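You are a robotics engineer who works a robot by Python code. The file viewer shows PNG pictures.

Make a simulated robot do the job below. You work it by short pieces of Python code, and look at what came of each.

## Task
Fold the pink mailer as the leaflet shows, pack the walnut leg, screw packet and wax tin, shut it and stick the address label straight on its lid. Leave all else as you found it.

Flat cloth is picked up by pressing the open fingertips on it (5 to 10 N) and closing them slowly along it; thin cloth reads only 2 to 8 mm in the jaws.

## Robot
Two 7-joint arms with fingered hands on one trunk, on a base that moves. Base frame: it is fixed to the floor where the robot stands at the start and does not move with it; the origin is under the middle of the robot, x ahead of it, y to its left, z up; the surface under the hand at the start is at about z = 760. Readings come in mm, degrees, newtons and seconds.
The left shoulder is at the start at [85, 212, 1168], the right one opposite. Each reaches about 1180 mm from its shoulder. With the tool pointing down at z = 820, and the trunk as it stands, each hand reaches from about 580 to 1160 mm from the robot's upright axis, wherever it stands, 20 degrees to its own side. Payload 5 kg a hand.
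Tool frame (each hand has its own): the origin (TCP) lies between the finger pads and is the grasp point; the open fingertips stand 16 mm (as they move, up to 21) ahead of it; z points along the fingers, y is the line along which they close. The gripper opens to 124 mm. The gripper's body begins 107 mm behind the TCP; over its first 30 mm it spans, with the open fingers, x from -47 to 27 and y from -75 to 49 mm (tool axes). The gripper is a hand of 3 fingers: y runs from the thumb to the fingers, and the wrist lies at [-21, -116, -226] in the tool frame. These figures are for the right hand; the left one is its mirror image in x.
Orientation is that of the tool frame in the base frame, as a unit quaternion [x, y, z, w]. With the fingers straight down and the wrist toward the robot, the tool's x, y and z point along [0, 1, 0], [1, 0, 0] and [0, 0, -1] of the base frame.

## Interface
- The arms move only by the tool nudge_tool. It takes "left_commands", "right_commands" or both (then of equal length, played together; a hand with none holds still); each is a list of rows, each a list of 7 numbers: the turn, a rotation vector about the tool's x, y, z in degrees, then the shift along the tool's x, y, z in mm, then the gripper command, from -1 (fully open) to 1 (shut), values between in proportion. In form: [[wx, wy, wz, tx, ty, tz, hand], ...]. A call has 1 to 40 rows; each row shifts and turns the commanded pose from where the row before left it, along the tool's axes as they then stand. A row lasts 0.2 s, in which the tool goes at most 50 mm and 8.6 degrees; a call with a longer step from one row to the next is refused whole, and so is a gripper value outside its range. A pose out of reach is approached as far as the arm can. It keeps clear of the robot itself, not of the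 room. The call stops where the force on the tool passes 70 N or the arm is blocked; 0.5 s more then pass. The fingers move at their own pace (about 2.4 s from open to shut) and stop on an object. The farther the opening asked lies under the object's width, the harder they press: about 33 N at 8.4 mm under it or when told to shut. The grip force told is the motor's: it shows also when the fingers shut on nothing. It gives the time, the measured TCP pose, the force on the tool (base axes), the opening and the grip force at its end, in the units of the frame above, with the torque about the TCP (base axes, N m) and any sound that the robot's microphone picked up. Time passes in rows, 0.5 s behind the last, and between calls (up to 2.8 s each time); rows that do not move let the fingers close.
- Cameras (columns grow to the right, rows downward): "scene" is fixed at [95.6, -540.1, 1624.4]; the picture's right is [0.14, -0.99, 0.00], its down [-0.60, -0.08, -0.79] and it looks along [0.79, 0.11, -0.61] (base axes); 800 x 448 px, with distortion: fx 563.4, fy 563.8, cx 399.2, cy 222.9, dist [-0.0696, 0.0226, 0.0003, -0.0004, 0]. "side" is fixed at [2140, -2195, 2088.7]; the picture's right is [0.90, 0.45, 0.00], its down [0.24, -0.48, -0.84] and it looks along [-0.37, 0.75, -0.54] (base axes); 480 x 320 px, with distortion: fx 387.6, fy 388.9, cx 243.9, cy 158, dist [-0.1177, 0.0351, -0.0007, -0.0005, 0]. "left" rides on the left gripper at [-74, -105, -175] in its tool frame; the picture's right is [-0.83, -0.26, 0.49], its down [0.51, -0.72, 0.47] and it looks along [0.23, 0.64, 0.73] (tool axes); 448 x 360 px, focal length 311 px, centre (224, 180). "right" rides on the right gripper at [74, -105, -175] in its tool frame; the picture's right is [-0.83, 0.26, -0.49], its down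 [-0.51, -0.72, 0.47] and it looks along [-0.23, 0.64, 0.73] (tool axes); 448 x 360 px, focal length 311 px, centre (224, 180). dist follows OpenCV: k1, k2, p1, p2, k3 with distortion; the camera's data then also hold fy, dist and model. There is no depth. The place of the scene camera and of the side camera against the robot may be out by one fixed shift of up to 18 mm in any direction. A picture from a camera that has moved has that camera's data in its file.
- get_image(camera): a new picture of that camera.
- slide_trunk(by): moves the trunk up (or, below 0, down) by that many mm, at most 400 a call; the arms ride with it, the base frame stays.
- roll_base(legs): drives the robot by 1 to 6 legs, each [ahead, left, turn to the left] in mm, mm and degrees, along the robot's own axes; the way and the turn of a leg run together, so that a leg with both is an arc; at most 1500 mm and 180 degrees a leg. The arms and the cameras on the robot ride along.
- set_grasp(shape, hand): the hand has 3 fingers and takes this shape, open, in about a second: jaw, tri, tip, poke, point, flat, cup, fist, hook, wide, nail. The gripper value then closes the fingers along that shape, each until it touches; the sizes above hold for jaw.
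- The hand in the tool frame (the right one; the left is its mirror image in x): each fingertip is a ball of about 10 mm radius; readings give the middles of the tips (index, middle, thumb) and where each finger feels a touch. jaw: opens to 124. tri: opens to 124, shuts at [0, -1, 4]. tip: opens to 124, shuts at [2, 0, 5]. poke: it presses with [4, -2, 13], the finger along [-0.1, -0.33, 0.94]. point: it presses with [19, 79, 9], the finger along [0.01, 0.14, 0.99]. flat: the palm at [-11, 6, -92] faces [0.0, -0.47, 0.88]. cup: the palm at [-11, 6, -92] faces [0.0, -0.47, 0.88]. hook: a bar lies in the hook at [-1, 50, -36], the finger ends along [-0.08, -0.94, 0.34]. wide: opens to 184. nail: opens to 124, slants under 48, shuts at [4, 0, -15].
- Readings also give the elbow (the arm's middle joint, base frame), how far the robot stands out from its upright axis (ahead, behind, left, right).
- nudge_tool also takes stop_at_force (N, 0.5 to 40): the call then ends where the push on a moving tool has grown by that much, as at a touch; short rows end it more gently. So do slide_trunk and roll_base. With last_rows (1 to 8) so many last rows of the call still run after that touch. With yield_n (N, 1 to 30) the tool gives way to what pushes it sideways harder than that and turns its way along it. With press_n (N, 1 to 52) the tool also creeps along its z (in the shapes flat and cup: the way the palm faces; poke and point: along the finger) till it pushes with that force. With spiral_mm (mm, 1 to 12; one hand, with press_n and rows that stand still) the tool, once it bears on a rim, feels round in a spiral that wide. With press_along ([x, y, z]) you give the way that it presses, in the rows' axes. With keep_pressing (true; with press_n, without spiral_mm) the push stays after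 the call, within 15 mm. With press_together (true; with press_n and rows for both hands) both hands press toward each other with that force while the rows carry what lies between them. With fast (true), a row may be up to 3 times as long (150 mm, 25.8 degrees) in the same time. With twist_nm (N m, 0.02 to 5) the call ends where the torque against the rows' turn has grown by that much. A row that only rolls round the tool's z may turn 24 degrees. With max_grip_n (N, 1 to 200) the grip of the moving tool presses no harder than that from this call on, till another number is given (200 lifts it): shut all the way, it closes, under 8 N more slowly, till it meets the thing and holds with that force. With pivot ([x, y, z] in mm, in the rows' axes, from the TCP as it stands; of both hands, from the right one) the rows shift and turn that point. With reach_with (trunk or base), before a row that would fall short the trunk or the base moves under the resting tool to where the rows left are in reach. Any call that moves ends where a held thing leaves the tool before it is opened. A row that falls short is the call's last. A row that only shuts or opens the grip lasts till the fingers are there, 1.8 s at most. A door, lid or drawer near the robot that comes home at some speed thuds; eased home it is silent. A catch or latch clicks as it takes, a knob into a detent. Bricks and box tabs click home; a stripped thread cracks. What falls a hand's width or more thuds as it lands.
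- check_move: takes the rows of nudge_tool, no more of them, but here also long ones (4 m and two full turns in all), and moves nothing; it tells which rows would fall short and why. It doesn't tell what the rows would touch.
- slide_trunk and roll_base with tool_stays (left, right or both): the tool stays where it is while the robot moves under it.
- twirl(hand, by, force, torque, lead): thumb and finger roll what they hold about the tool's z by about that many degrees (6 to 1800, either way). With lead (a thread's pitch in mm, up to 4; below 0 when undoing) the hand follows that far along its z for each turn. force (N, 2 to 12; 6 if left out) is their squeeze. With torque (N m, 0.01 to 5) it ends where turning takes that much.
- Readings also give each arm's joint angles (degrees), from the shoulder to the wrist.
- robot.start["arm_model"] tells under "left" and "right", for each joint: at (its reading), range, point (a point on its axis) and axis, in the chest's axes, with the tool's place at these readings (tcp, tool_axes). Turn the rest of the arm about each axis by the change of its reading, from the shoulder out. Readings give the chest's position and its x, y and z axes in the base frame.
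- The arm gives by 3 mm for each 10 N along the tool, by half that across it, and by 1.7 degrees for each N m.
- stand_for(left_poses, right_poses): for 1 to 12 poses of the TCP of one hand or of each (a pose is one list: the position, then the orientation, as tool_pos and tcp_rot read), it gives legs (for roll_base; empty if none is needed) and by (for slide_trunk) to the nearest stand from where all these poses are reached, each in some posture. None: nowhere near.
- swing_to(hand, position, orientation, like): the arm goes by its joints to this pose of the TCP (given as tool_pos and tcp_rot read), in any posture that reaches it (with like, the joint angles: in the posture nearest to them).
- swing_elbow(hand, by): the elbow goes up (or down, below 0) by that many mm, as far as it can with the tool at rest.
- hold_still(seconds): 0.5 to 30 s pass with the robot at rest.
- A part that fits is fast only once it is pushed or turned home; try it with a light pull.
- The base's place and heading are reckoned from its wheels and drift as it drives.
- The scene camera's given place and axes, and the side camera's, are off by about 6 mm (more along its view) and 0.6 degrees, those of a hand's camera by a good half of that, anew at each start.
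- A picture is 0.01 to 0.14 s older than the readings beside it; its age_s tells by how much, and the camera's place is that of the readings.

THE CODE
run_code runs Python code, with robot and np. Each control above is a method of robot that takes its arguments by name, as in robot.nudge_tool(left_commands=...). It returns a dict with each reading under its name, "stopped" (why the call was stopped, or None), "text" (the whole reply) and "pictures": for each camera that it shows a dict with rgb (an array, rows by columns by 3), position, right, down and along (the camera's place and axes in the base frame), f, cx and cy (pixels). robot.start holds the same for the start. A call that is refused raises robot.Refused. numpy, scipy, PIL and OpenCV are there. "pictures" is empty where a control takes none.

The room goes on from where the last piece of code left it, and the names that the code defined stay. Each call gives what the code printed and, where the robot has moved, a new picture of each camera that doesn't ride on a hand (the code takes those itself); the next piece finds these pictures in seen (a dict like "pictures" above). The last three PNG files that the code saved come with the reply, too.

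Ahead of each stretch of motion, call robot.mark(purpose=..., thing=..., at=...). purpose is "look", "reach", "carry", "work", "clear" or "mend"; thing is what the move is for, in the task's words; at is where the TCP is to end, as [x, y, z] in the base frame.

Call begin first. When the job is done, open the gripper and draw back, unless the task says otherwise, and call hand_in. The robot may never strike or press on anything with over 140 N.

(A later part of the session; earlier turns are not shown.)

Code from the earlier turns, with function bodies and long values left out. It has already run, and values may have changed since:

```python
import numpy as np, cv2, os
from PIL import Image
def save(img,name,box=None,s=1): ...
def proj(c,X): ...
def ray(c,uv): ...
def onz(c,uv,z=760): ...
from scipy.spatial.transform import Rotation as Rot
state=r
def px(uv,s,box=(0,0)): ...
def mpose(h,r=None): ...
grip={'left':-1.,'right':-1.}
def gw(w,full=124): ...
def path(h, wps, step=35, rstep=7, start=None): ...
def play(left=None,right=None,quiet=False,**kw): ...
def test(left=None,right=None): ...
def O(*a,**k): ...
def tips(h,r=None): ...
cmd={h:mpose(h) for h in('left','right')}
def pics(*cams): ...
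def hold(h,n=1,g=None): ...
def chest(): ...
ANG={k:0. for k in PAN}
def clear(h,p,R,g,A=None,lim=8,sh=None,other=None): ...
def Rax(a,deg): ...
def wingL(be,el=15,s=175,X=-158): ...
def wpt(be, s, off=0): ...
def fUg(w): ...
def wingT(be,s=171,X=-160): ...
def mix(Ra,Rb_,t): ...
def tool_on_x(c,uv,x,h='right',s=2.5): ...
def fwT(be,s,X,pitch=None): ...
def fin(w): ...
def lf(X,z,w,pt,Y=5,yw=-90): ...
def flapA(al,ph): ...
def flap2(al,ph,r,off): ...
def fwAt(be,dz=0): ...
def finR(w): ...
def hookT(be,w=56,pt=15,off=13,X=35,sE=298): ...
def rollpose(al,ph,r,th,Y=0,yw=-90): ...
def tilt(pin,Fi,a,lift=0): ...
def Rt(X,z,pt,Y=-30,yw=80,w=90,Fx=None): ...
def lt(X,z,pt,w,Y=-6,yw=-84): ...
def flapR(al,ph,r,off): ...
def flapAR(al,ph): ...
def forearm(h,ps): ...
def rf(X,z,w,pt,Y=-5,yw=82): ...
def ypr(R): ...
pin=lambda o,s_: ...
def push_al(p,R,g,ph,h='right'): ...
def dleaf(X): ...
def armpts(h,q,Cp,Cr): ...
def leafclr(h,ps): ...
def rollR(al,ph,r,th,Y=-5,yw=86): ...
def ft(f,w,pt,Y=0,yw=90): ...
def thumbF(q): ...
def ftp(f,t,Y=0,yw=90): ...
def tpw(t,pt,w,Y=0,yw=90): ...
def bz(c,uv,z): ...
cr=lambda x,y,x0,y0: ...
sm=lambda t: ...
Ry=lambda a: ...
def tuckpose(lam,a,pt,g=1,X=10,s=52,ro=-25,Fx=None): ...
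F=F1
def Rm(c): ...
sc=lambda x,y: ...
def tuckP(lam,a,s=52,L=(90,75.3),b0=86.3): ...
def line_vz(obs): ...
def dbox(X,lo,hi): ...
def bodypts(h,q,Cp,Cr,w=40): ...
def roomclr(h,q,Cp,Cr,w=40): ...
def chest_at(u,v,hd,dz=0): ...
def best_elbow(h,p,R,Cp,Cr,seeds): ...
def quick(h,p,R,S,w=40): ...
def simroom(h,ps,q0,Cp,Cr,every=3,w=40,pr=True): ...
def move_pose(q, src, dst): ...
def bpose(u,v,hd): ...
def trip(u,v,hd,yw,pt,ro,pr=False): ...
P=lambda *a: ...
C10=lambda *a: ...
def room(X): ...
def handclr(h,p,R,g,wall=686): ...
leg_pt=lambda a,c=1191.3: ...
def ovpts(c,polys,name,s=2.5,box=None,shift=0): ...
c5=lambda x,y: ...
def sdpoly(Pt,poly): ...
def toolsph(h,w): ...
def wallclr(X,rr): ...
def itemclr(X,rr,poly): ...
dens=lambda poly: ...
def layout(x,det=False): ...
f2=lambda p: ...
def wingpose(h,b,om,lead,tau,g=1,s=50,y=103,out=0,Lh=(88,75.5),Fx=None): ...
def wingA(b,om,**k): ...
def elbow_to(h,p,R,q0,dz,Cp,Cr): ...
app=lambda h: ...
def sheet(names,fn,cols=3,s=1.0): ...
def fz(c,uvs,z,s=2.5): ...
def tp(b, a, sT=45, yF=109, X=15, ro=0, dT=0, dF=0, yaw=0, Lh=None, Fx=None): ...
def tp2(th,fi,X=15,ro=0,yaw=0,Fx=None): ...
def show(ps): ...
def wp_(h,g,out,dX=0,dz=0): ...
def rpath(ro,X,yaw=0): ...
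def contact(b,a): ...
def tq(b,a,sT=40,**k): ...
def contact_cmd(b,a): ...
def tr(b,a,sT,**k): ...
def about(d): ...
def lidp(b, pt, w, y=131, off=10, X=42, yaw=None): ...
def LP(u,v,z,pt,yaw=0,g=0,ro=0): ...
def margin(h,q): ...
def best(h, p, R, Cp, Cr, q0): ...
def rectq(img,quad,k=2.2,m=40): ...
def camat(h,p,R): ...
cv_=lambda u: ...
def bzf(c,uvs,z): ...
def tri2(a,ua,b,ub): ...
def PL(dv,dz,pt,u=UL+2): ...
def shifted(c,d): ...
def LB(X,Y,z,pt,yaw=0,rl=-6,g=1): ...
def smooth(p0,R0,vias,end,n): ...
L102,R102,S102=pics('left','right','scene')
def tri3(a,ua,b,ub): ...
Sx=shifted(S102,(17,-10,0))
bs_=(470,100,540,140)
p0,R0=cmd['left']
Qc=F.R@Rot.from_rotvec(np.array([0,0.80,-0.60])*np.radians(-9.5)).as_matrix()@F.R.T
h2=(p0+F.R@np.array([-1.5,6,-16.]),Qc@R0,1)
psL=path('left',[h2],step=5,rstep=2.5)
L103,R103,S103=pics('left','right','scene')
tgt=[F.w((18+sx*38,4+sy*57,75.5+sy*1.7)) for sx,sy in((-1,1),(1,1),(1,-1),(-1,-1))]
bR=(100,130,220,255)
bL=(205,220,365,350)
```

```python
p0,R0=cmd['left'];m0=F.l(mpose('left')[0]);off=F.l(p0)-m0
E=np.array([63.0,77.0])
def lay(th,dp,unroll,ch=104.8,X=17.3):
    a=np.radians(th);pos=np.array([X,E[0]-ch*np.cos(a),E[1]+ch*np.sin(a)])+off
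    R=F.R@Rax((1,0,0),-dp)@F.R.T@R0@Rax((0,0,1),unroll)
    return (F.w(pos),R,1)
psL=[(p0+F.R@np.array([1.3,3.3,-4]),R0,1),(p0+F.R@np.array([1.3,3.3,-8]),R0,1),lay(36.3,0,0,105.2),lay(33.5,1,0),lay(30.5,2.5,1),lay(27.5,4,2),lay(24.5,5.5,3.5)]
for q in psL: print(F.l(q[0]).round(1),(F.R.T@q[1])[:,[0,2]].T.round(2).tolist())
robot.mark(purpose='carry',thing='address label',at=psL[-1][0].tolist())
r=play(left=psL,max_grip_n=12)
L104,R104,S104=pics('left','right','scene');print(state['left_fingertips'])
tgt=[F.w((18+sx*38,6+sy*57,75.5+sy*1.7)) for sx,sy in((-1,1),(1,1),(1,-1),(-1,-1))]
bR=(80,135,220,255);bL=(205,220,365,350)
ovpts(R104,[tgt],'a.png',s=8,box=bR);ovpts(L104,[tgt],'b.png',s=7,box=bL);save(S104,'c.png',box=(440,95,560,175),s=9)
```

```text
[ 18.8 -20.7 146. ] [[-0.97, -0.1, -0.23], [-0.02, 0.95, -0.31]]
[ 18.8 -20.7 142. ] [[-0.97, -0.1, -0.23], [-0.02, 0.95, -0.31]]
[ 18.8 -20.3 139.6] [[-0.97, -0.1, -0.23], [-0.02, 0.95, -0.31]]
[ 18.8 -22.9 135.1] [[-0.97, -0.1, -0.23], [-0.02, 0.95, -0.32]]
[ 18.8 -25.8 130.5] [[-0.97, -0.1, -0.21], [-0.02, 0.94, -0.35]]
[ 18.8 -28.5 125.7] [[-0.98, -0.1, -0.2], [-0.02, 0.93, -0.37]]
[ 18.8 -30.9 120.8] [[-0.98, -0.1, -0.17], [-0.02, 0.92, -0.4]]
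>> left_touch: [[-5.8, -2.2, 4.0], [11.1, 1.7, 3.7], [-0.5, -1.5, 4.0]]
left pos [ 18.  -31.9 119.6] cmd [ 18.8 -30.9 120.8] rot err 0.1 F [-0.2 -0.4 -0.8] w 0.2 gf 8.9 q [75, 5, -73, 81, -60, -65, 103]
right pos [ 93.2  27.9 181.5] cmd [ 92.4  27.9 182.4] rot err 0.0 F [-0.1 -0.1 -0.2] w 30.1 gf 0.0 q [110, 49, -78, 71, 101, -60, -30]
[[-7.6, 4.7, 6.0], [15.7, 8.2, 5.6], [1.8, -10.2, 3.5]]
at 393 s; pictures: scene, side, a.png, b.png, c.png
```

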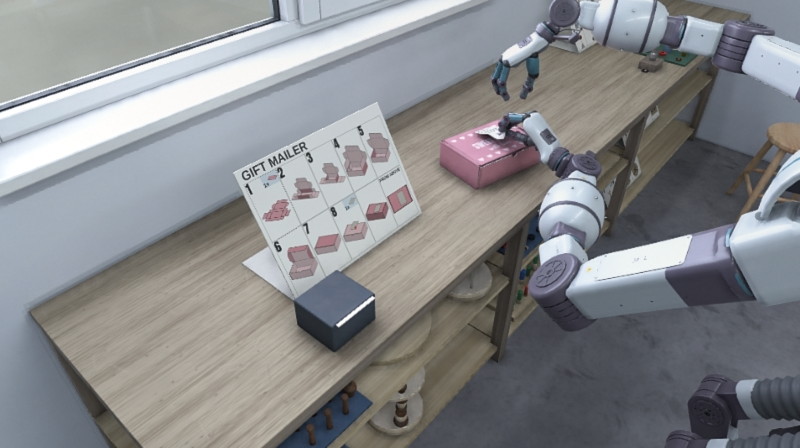

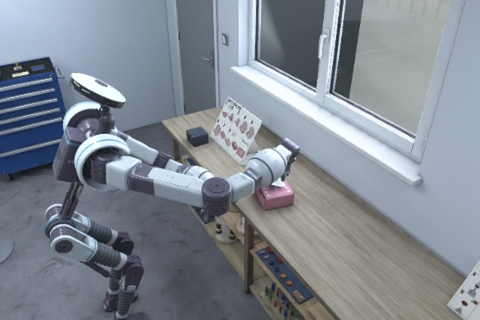

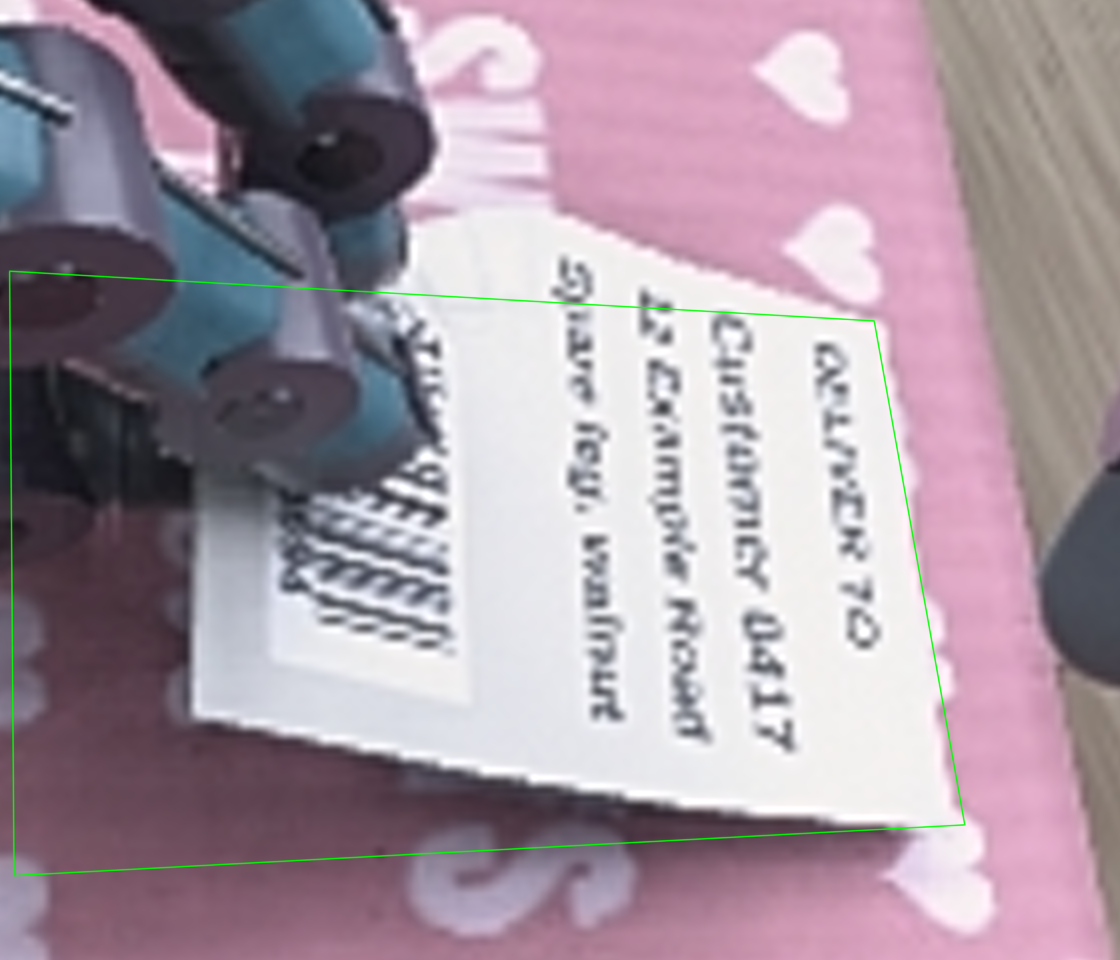

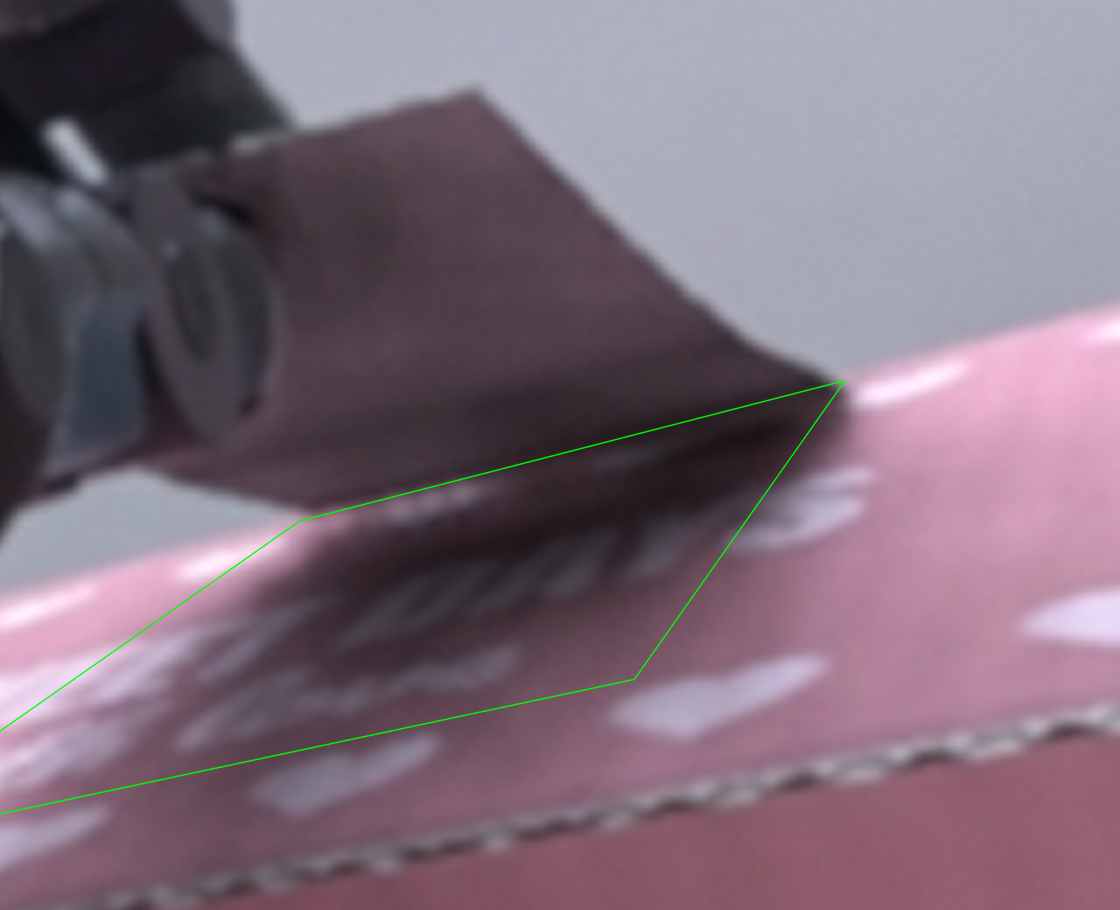

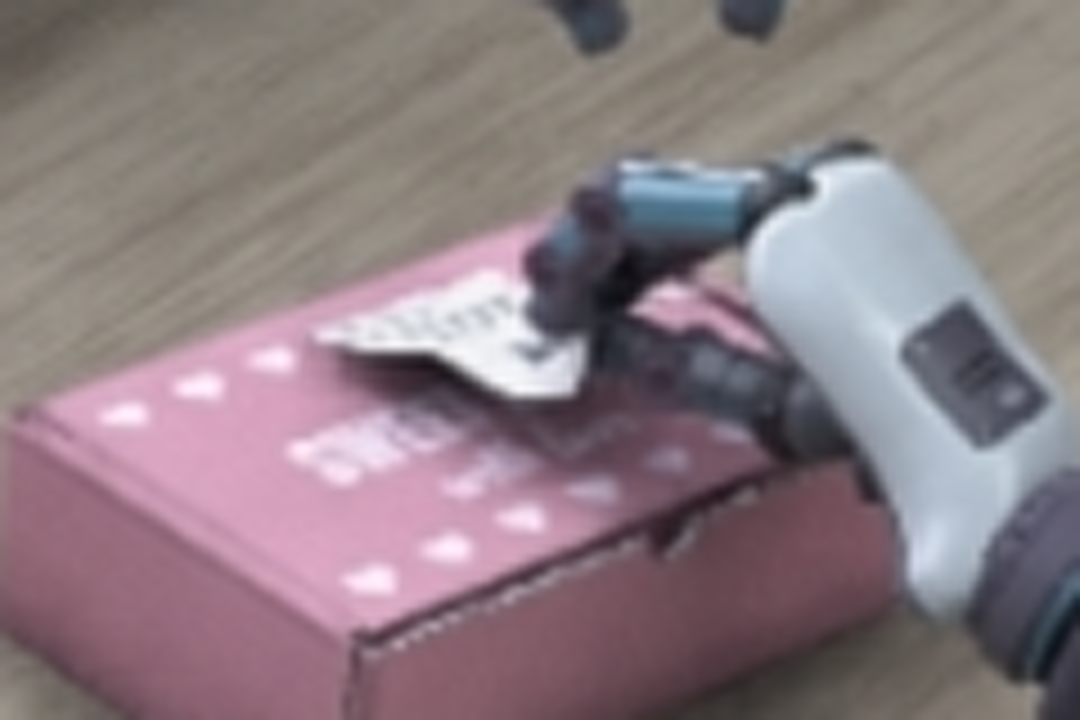

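```python
save(R104,'a.png',box=(165,160,215,250),s=11)
def fzz(c,uvs,z,s,box): return F.l(onz(c,np.array([px(u,s,box) for u in uvs]),F.w((0,0,z))[2])).round(1)
print(fzz(R104,[(888,323),(955,830)],77.5,8,bR))
print(tri3(L104,px((477,88),7,bL),R104,px((192,716),8,bR)))
print(tri3(L104,px((846,383),7,bL),R104,px((955,830),8,bR)),tri3(L104,px((312,515),7,bL),R104,px((888,323),8,bR)))
```

```text
[[-19.6  65.1  77.5]
 [ 56.8  61.3  77.5]]
(array([ 56. , -41.3, 119.4]), array([-0.2, -0. ]), array([0. , 0.1]))
(array([56.5, 61.6, 77. ]), array([ 0.2, -0. ]), array([-0. , -0.2])) (array([-19.3,  65.2,  77.3]), array([-0.4, -0. ]), array([0.1, 0.3]))
at 393 s; pictures: a.png
```

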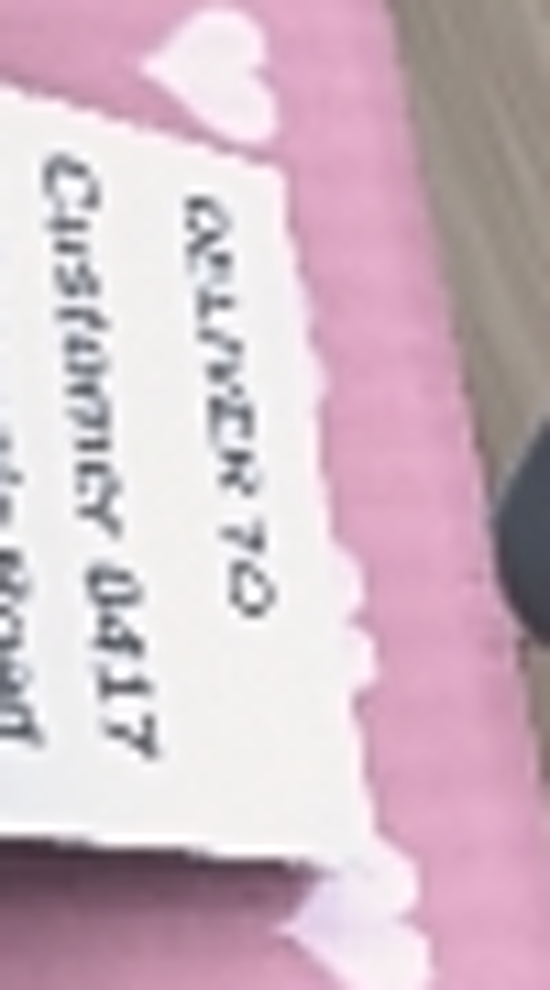

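```python
Ec=F.w((18.5,63.2,77))
def yawed(q,a):
    Q=Rax((0,0,1),a);return (Ec+Q@(q[0]-Ec),Q@q[1],q[2])
psL=[yawed(lay(23,6.5,3.5,104.6),1.0),yawed(lay(21,7.5,3.5,104.4),2.1),yawed(lay(19,8.5,3.5,104.2),3.2)]
robot.mark(purpose='carry',thing='address label',at=psL[-1][0].tolist())
r=play(left=psL,max_grip_n=12)
L105,R105,S105=pics('left','right','scene');print(state['left_fingertips'])
ovpts(R105,[tgt],'a.png',s=8,box=bR);save(L105,'b.png',s=7,box=bL);save(S105,'c.png',box=(440,95,560,175),s=9)
```

```text
>> left_touch: [[-6.0, -3.4, 4.0], [11.6, 2.1, 3.6], [-1.1, -1.8, 3.6]]
left pos [ 22.8 -34.6 110. ] cmd [ 24.3 -33.9 111.2] rot err 0.3 F [-0.4  1.3 -0.4] w 0.2 gf 8.1 q [74, 2, -72, 81, -57, -68, 99]
right pos [ 93.4  28.  181.4] cmd [ 92.4  27.9 182.4] rot err 0.1 F [-0.   0.6 -1.1] w 30.1 gf 0.1 q [110, 49, -78, 71, 101, -60, -30]
[[-7.6, 4.7, 6.0], [15.7, 8.2, 5.6], [0.1, -10.4, 2.8]]
at 394 s; pictures: scene, side, a.png, b.png, c.png
```

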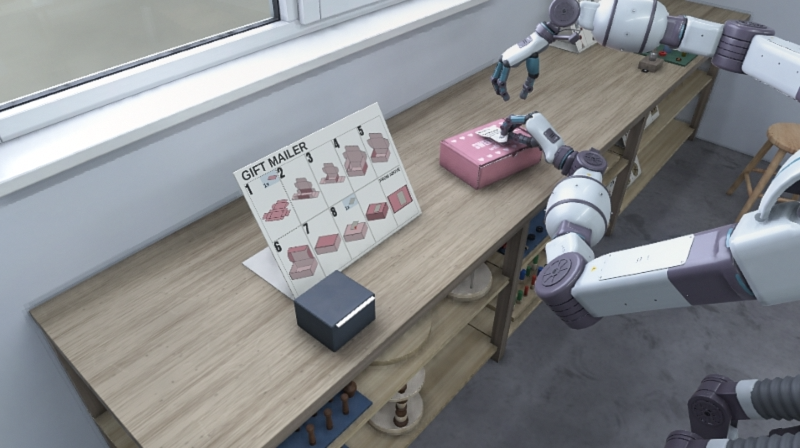

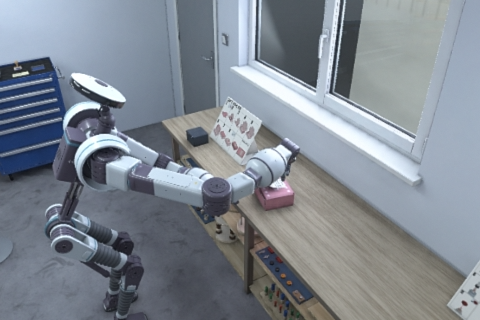

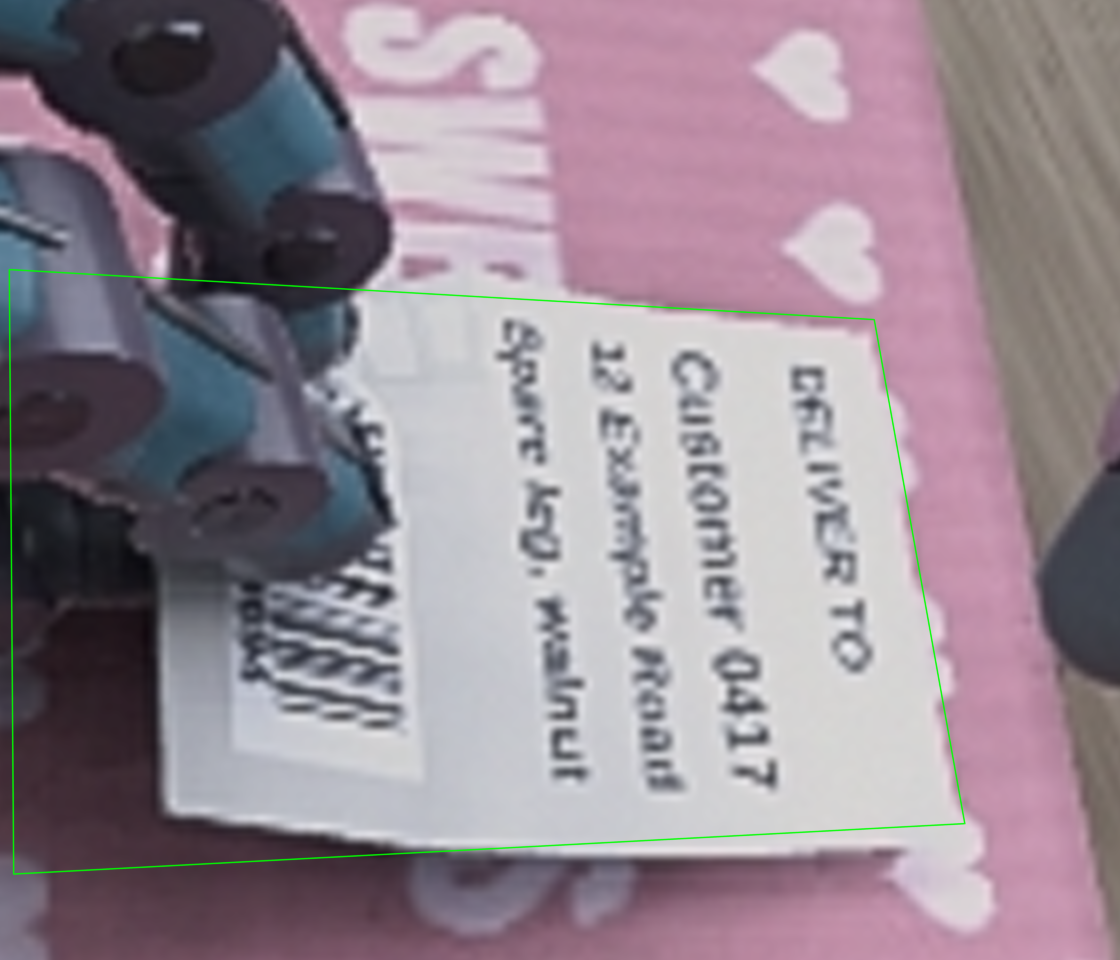

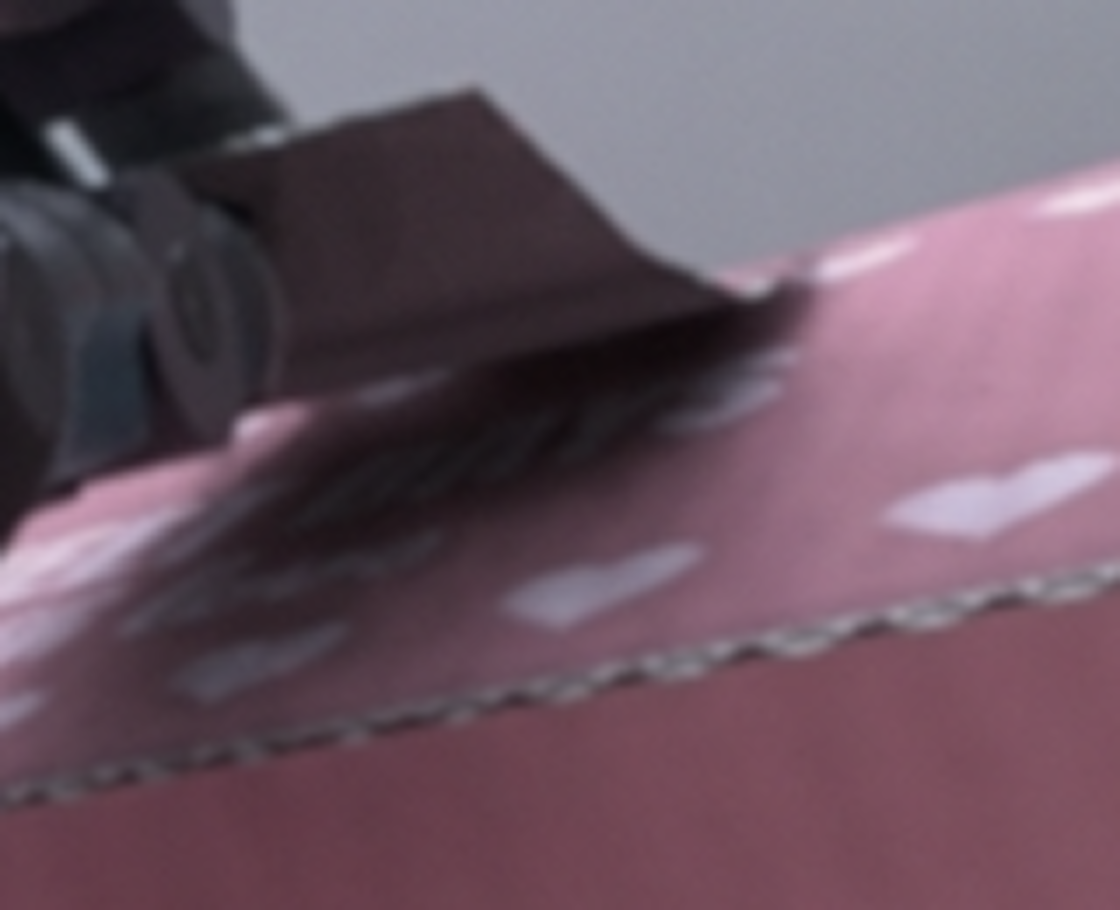

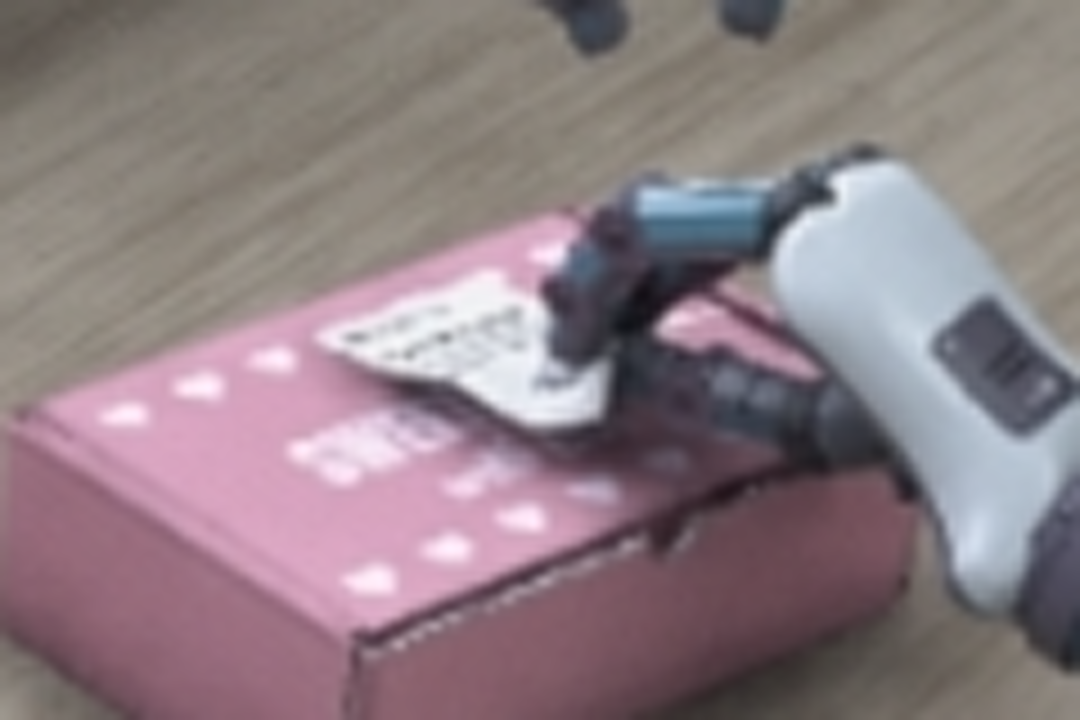

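```python
def topview(c,name,x=(-125,125),y=(-90,95),k=4.4,lines=()):
    X,Y=np.meshgrid(np.arange(x[0],x[1],1/k),np.arange(y[1],y[0],-1/k))
    Zz=77.2+(Y-84)*0.03
    uv=proj(c,F.w(np.c_[X.ravel(),Y.ravel(),Zz.ravel()])).astype(np.float32)
    im=cv2.remap(c['rgb'],uv[:,0].reshape(X.shape),uv[:,1].reshape(X.shape),cv2.INTER_CUBIC).copy()
    for ax,v in lines:
        if ax=='x': cv2.line(im,(int(round((v-x[0])*k)),0),(int(round((v-x[0])*k)),im.shape[0]),(0,200,0),1)
        else: cv2.line(im,(0,int(round((y[1]-v)*k))),(im.shape[1],int(round((y[1]-v)*k))),(0,200,0),1)
    Image.fromarray(im).save(name);return im
topview(R105,'a.png',x=(-60,100),y=(-60,95),k=7,lines=[('x',-20),('x',56),('y',63),('y',85)]);
```

```text
at 394 s; pictures: a.png
```

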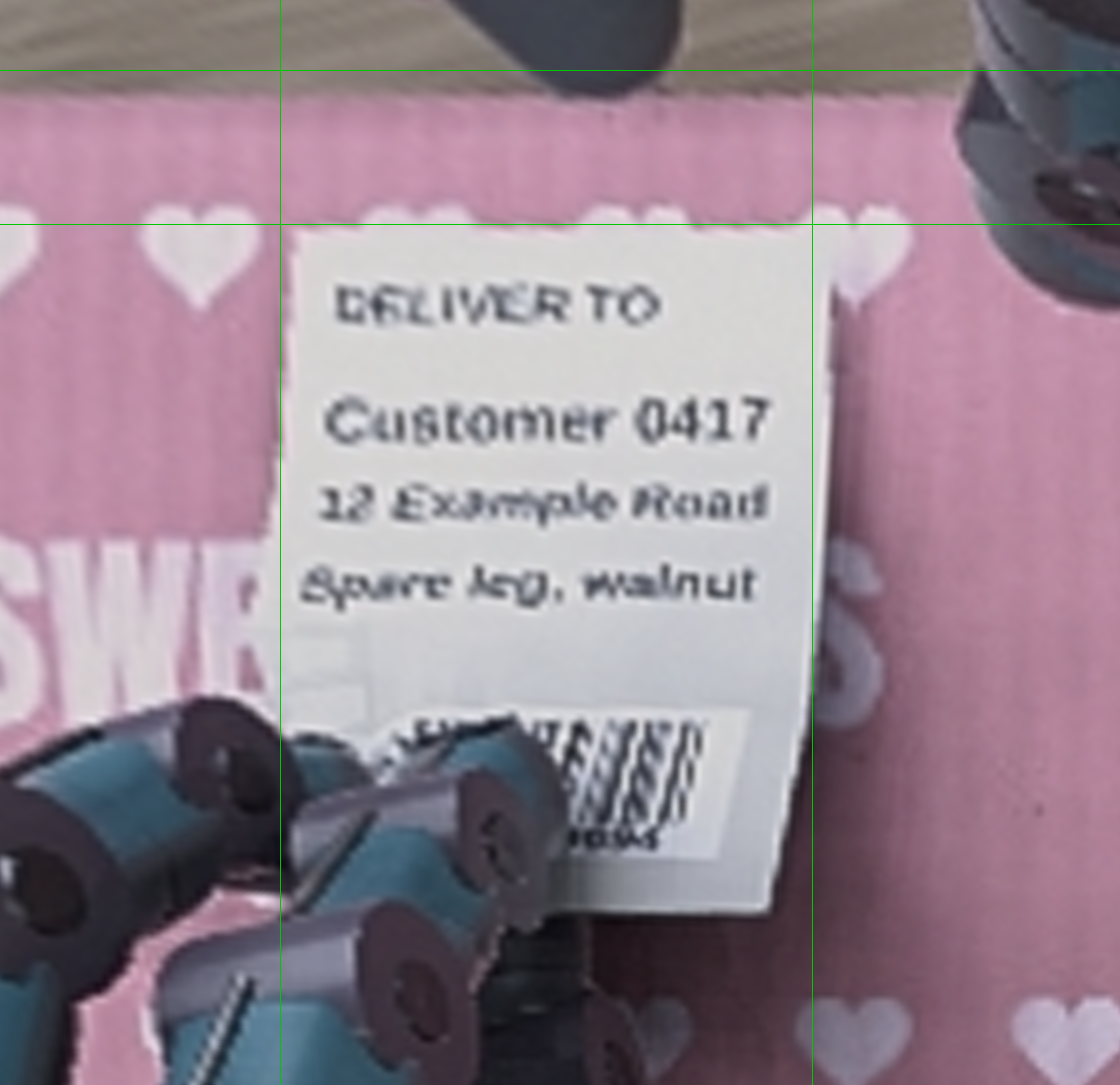

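```python
def RP(X,Y,z,w,yaw=80): return (F.w((X,Y,z)),O(yaw,0),gw(w))
psR=path('right',[RP(36,52,122,6,77),RP(21,52,99,6)],step=22)
print([clear('right',p,R,g,ANG,20,other=('left',*cmd['left'],1)) for p,R,g in psR]);print(simroom('right',psR,state['right_joint angles'],*chest(),pr=False));test(right=psR)
robot.mark(purpose='reach',thing='address label',at=psR[-1][0].tolist())
r=play(right=psR,max_grip_n=12)
if not r.get('stopped'):
    robot.mark(purpose='work',thing='address label',at=F.w((21,52,92)).tolist())
    r=play(right=hold('right',5),press_n=10,keep_pressing=True)
print(tips('right').round(1))
L106,R106,S106=pics('left','right','scene')
save(R106,'a.png',s=2.5);save(L106,'b.png',s=2.5);save(S106,'c.png',box=(440,95,560,175),s=9)
```

```text
[{}, {}, {}, {}, {'index/lid': 20, 'middle/lid': 19, 'thumb/lid': 20}, {'middle/bw': 13, 'index/lid': 8, 'middle/lid': 8, 'thumb/lid': 8}]
(array([105.82343205,  34.23242304, -75.07702199,  51.26863729,
       108.10002877, -67.05567303, -60.01851266]), {'leaf': 295, 'gus': 399, 'sill': 276, 'wall': 316, 'bench': 136, 'disp': 646})
check(6 rows): every row is in reach
right fingertips at the last pose, as now bent (base frame): [[1552.0, -598.0, 856.0], [1571.0, -584.0, 856.0], [1588.0, -635.0, 857.0]]
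>> left_touch: [[-5.8, -2.9, 4.6], [11.4, 1.5, 4.2], [-1.8, -2.7, 4.6]]
left pos [ 22.7 -34.6 110.4] cmd [ 24.3 -33.9 111.2] rot err 0.3 F [0.  0.  0.6] w 0.2 gf 8.5 q [74, 2, -72, 81, -57, -68, 99]
right pos [21.8 52.  98.4] cmd [21. 52. 99.] rot err 0.1 F [-0.1  0.1 -0.2] w 4.8 gf 0.1 q [106, 34, -76, 51, 108, -67, -60]
>> left_touch: [[-5.7, -1.9, 3.9], [11.2, 0.5, 3.9], [-1.8, -2.0, 3.5]]
>> right_touch: [[13.1, 12.8, 15.9], -, [5.6, -18.9, 16.4]]
left pos [ 22.4 -34.9 110.5] cmd [ 24.3 -33.9 111.2] rot err 0.3 F [-1.   1.7 -1.1] w 0.2 gf 8.5 q [74, 2, -72, 81, -57, -68, 99]
right pos [22.4 51.8 91.6] cmd [22.4 51.8 91.6] rot err 0.0 F [ 0.9 -0.4 10.9] w 6.1 gf 0.0 q [106, 34, -75, 51, 108, -67, -60]
[[ 8.9 46.5 86.9]
 [13.8 68.4 88. ]
 [36.1 49.9 87.9]]
at 397 s; pictures: scene, side, a.png, b.png, c.png
```

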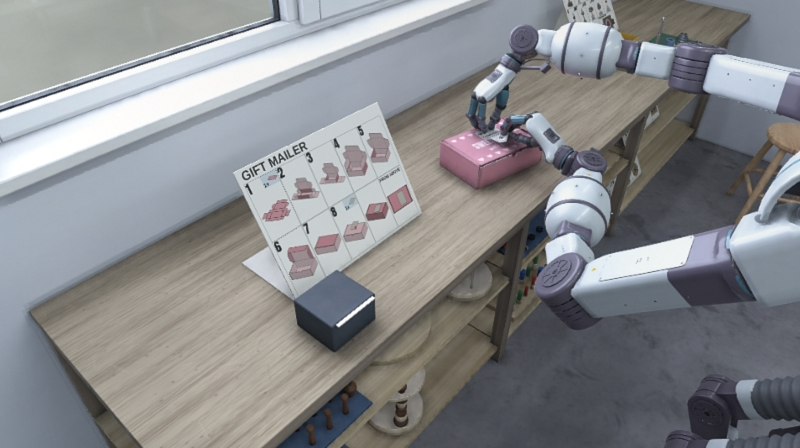

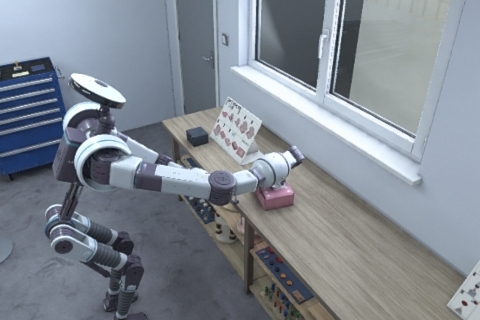

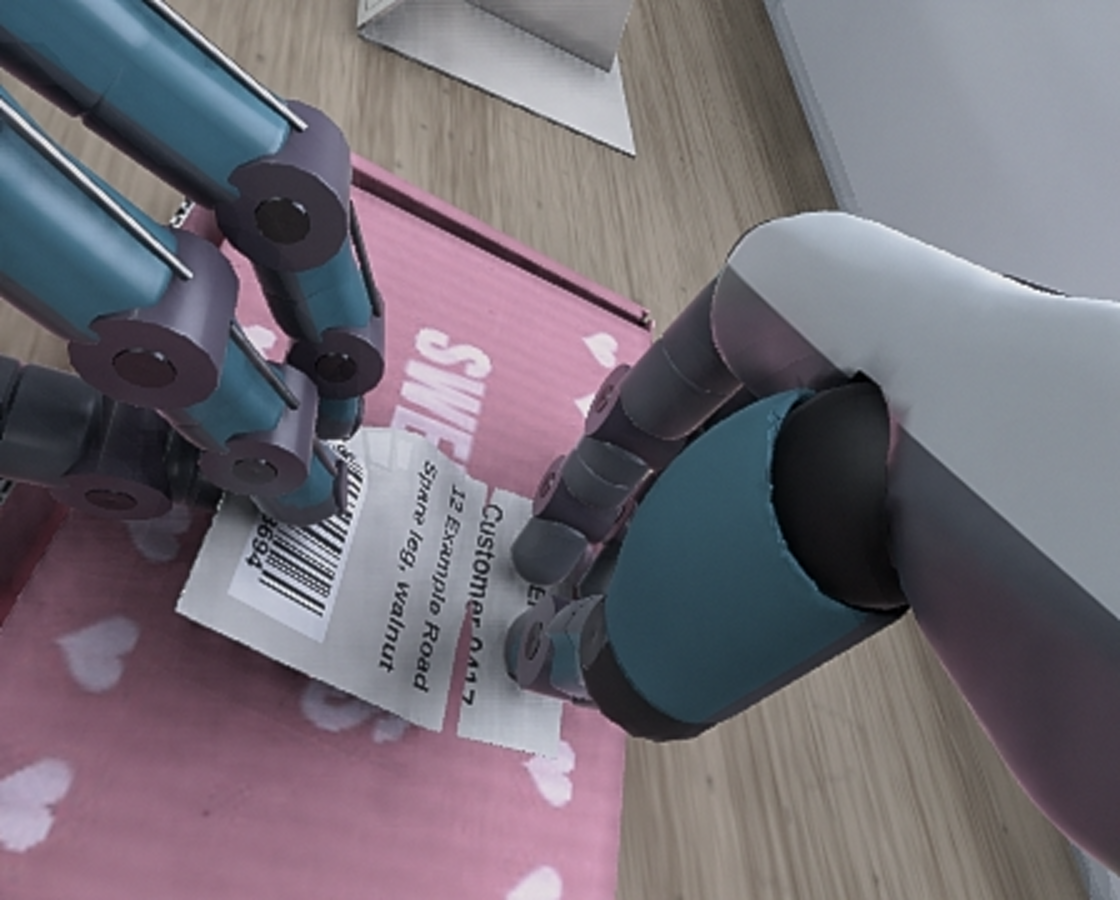

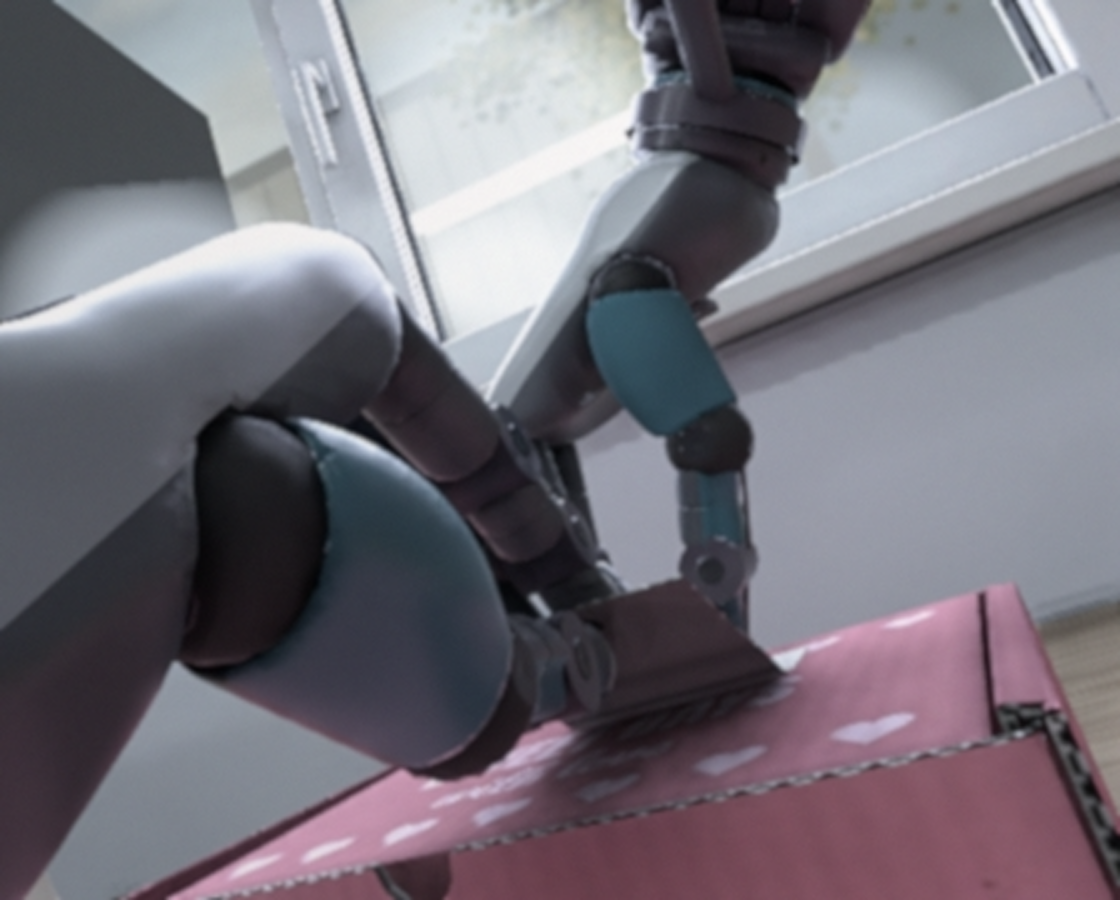

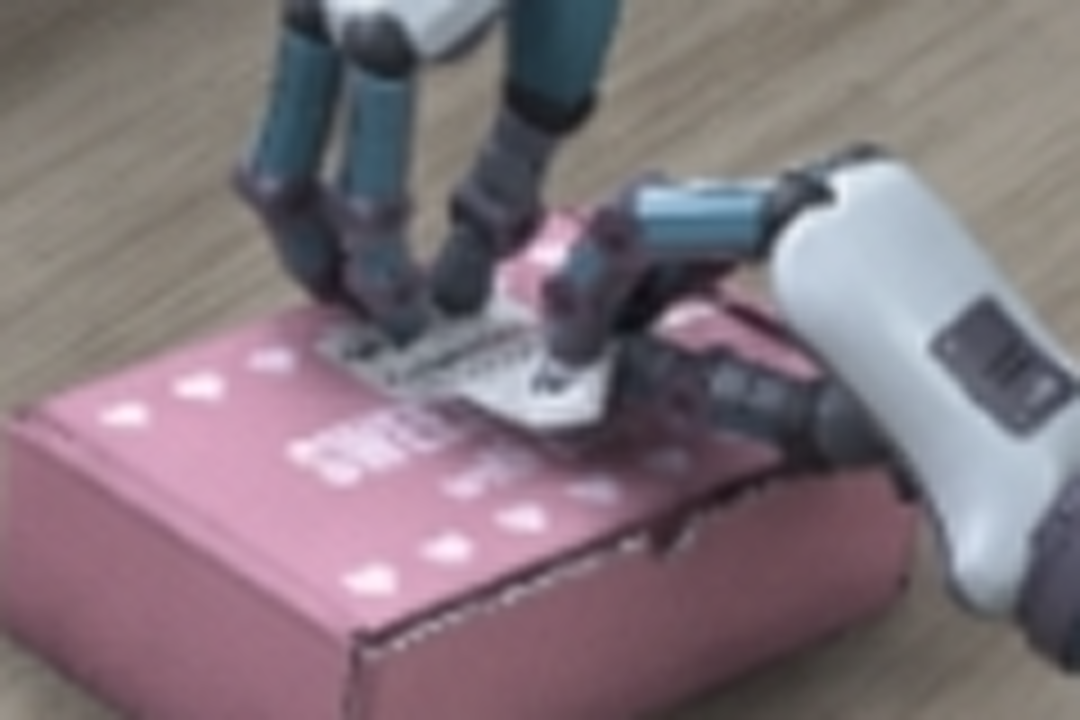

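```python
p0,R0=cmd['left'];g=gw(14)
Rh=O(-18,30)
thb_c=np.array([0,-11,3.8])
hp=F.w((-88,-22,74+11+6))-Rh@thb_c
psL=[(p0+np.array([0,0,2.]),R0,g)]*2
psL+=path('left',[(p0+F.R@np.array([0,-36,5.]),R0,g)],step=12,start=psL[-1])
psL+=path('left',[(F.w((-35,-68,128)),mix(R0,Rh,0.45),gw(6)),(hp+np.array([0,0,14.]),mix(R0,Rh,0.92),gw(4)),(hp,Rh,gw(4))],step=20,start=psL[-1])
for i,(p,R,g_) in enumerate(psL): print(i,F.l(p).round(),clear('left',p,R,g_,ANG,12,other=('right',*cmd['right'],grip['right'])))
for X,Y,w in((21,-45,6),(21,-45,48),(21,-10,48),(10,-45,30)): print(clear('left',*psL[-1],ANG,25,other=('right',*RP(X,Y,90,w))))
print(simroom('left',psL,state['left_joint angles'],*chest(),every=4));test(left=psL)
```

```text
0 [ 24. -34. 113.] {}
1 [ 24. -34. 113.] {}
2 [ 24. -43. 114.] {}
3 [ 24. -52. 115.] {}
4 [ 24. -61. 115.] {}
5 [ 24. -70. 116.] {}
6 [  9. -69. 119.] {}
7 [ -5. -69. 122.] {}
8 [-20. -68. 125.] {}
9 [-35. -68. 128.] {}
10 [-48. -55. 124.] {}
11 [-60. -41. 121.] {}
12 [-73. -28. 117.] {}
13 [-86. -15. 114.] {}
14 [-86. -15. 100.] {'thumb/lid': 6}
{'index/lid': 17, 'middle/lid': 17, 'thumb/lid': 6, 'middle/sL': 24, 'thumb/sL': 23, 'middle/iL': 24, 'thumb/iL': 23, 'middle/wL': 22, 'thumb/wL': 20}
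{'index/lid': 17, 'middle/lid': 17, 'thumb/lid': 6, 'middle/sL': 24, 'thumb/sL': 23, 'middle/iL': 24, 'thumb/iL': 23, 'middle/wL': 22, 'thumb/wL': 20, 'index/hand': 11}
{'index/lid': 17, 'middle/lid': 17, 'thumb/lid': 6, 'middle/sL': 24, 'thumb/sL': 23, 'middle/iL': 24, 'thumb/iL': 23, 'middle/wL': 22, 'thumb/wL': 20, 'index/hand': 6}
{'index/lid': 17, 'middle/lid': 17, 'thumb/lid': 6, 'middle/sL': 24, 'thumb/sL': 23, 'middle/iL': 24, 'thumb/iL': 23, 'middle/wL': 22, 'thumb/wL': 20, 'index/hand': 8, 'palm/hand': 17, 'thumb/hand': 21}
   0 [1639.0, 244.0, 875.0] [74, 2, -72, 81, -57, -68, 99] 0.0 elbow [1191.0, -175.0, 864.0] {}
   4 [1633.0, 217.0, 877.0] [73, 4, -72, 85, -57, -70, 97] 0.0 elbow [1178.0, -184.0, 855.0] {}
   8 [1588.0, 220.0, 887.0] [77, 14, -71, 97, -36, -62, 84] 0.0 elbow [1093.0, -163.0, 884.0] {}
   12 [1546.0, 272.0, 879.0] [89, 22, -75, 94, -1, -47, 69] 0.0 elbow [1028.0, -115.0, 975.0] {}
   14 [1537.0, 288.0, 862.0] [95, 23, -80, 89, 14, -40, 60] 0.0 elbow [1020.0, -97.0, 1017.0] {}
(array([ 95.32866573,  23.32183099, -79.65106928,  88.6101277 ,
        14.2385349 , -39.97776833,  60.49743307]), {'leaf': 188, 'gus': 281, 'sill': 344, 'wall': 374, 'bench': 73, 'disp': 172})
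check(15 rows): every row is in reach
left fingertips at the last pose, as now bent (base frame): [[1459.0, -587.0, 860.0], [1451.0, -566.0, 861.0], [1443.0, -586.0, 854.0]]
at 397 s; pictures: scene, side
```

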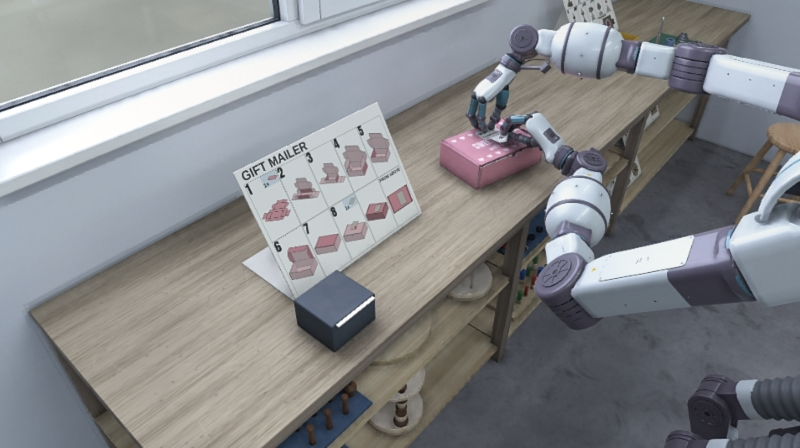

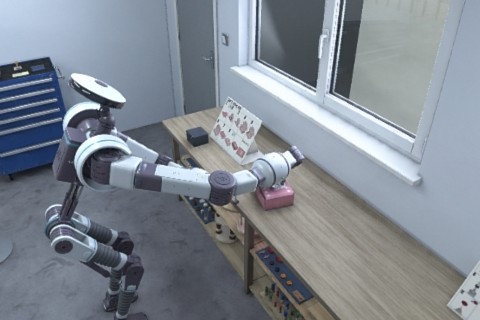

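```python
robot.mark(purpose='clear',thing='address label',at=psL[5][0].tolist())
r=play(left=psL[:6])
L107,R107,S107=pics('left','right','scene')
save(R107,'a.png',s=2.5);save(L107,'b.png',s=2.5);save(S107,'c.png',box=(440,95,560,175),s=9)
```

```text
>> left_touch: [-, -, [-2.2, -10.0, 3.5]]
>> right_touch: [[13.9, 13.6, 16.1], -, [5.5, -17.0, 16.4]]
left pos [ 23.4 -70.9 117. ] cmd [ 24.3 -69.9 116.2] rot err 0.4 F [-0.8 -0.2  1.4] w 14.4 gf 0.1 q [72, 4, -73, 87, -57, -71, 97]
right pos [21.8 53.  90.1] cmd [22.4 51.8 91.6] rot err 0.2 F [ 0.7 -1.8 11.3] w 6.6 gf 0.0 q [105, 34, -75, 51, 108, -67, -60]
at 400 s; pictures: scene, side, a.png, b.png, c.png
```

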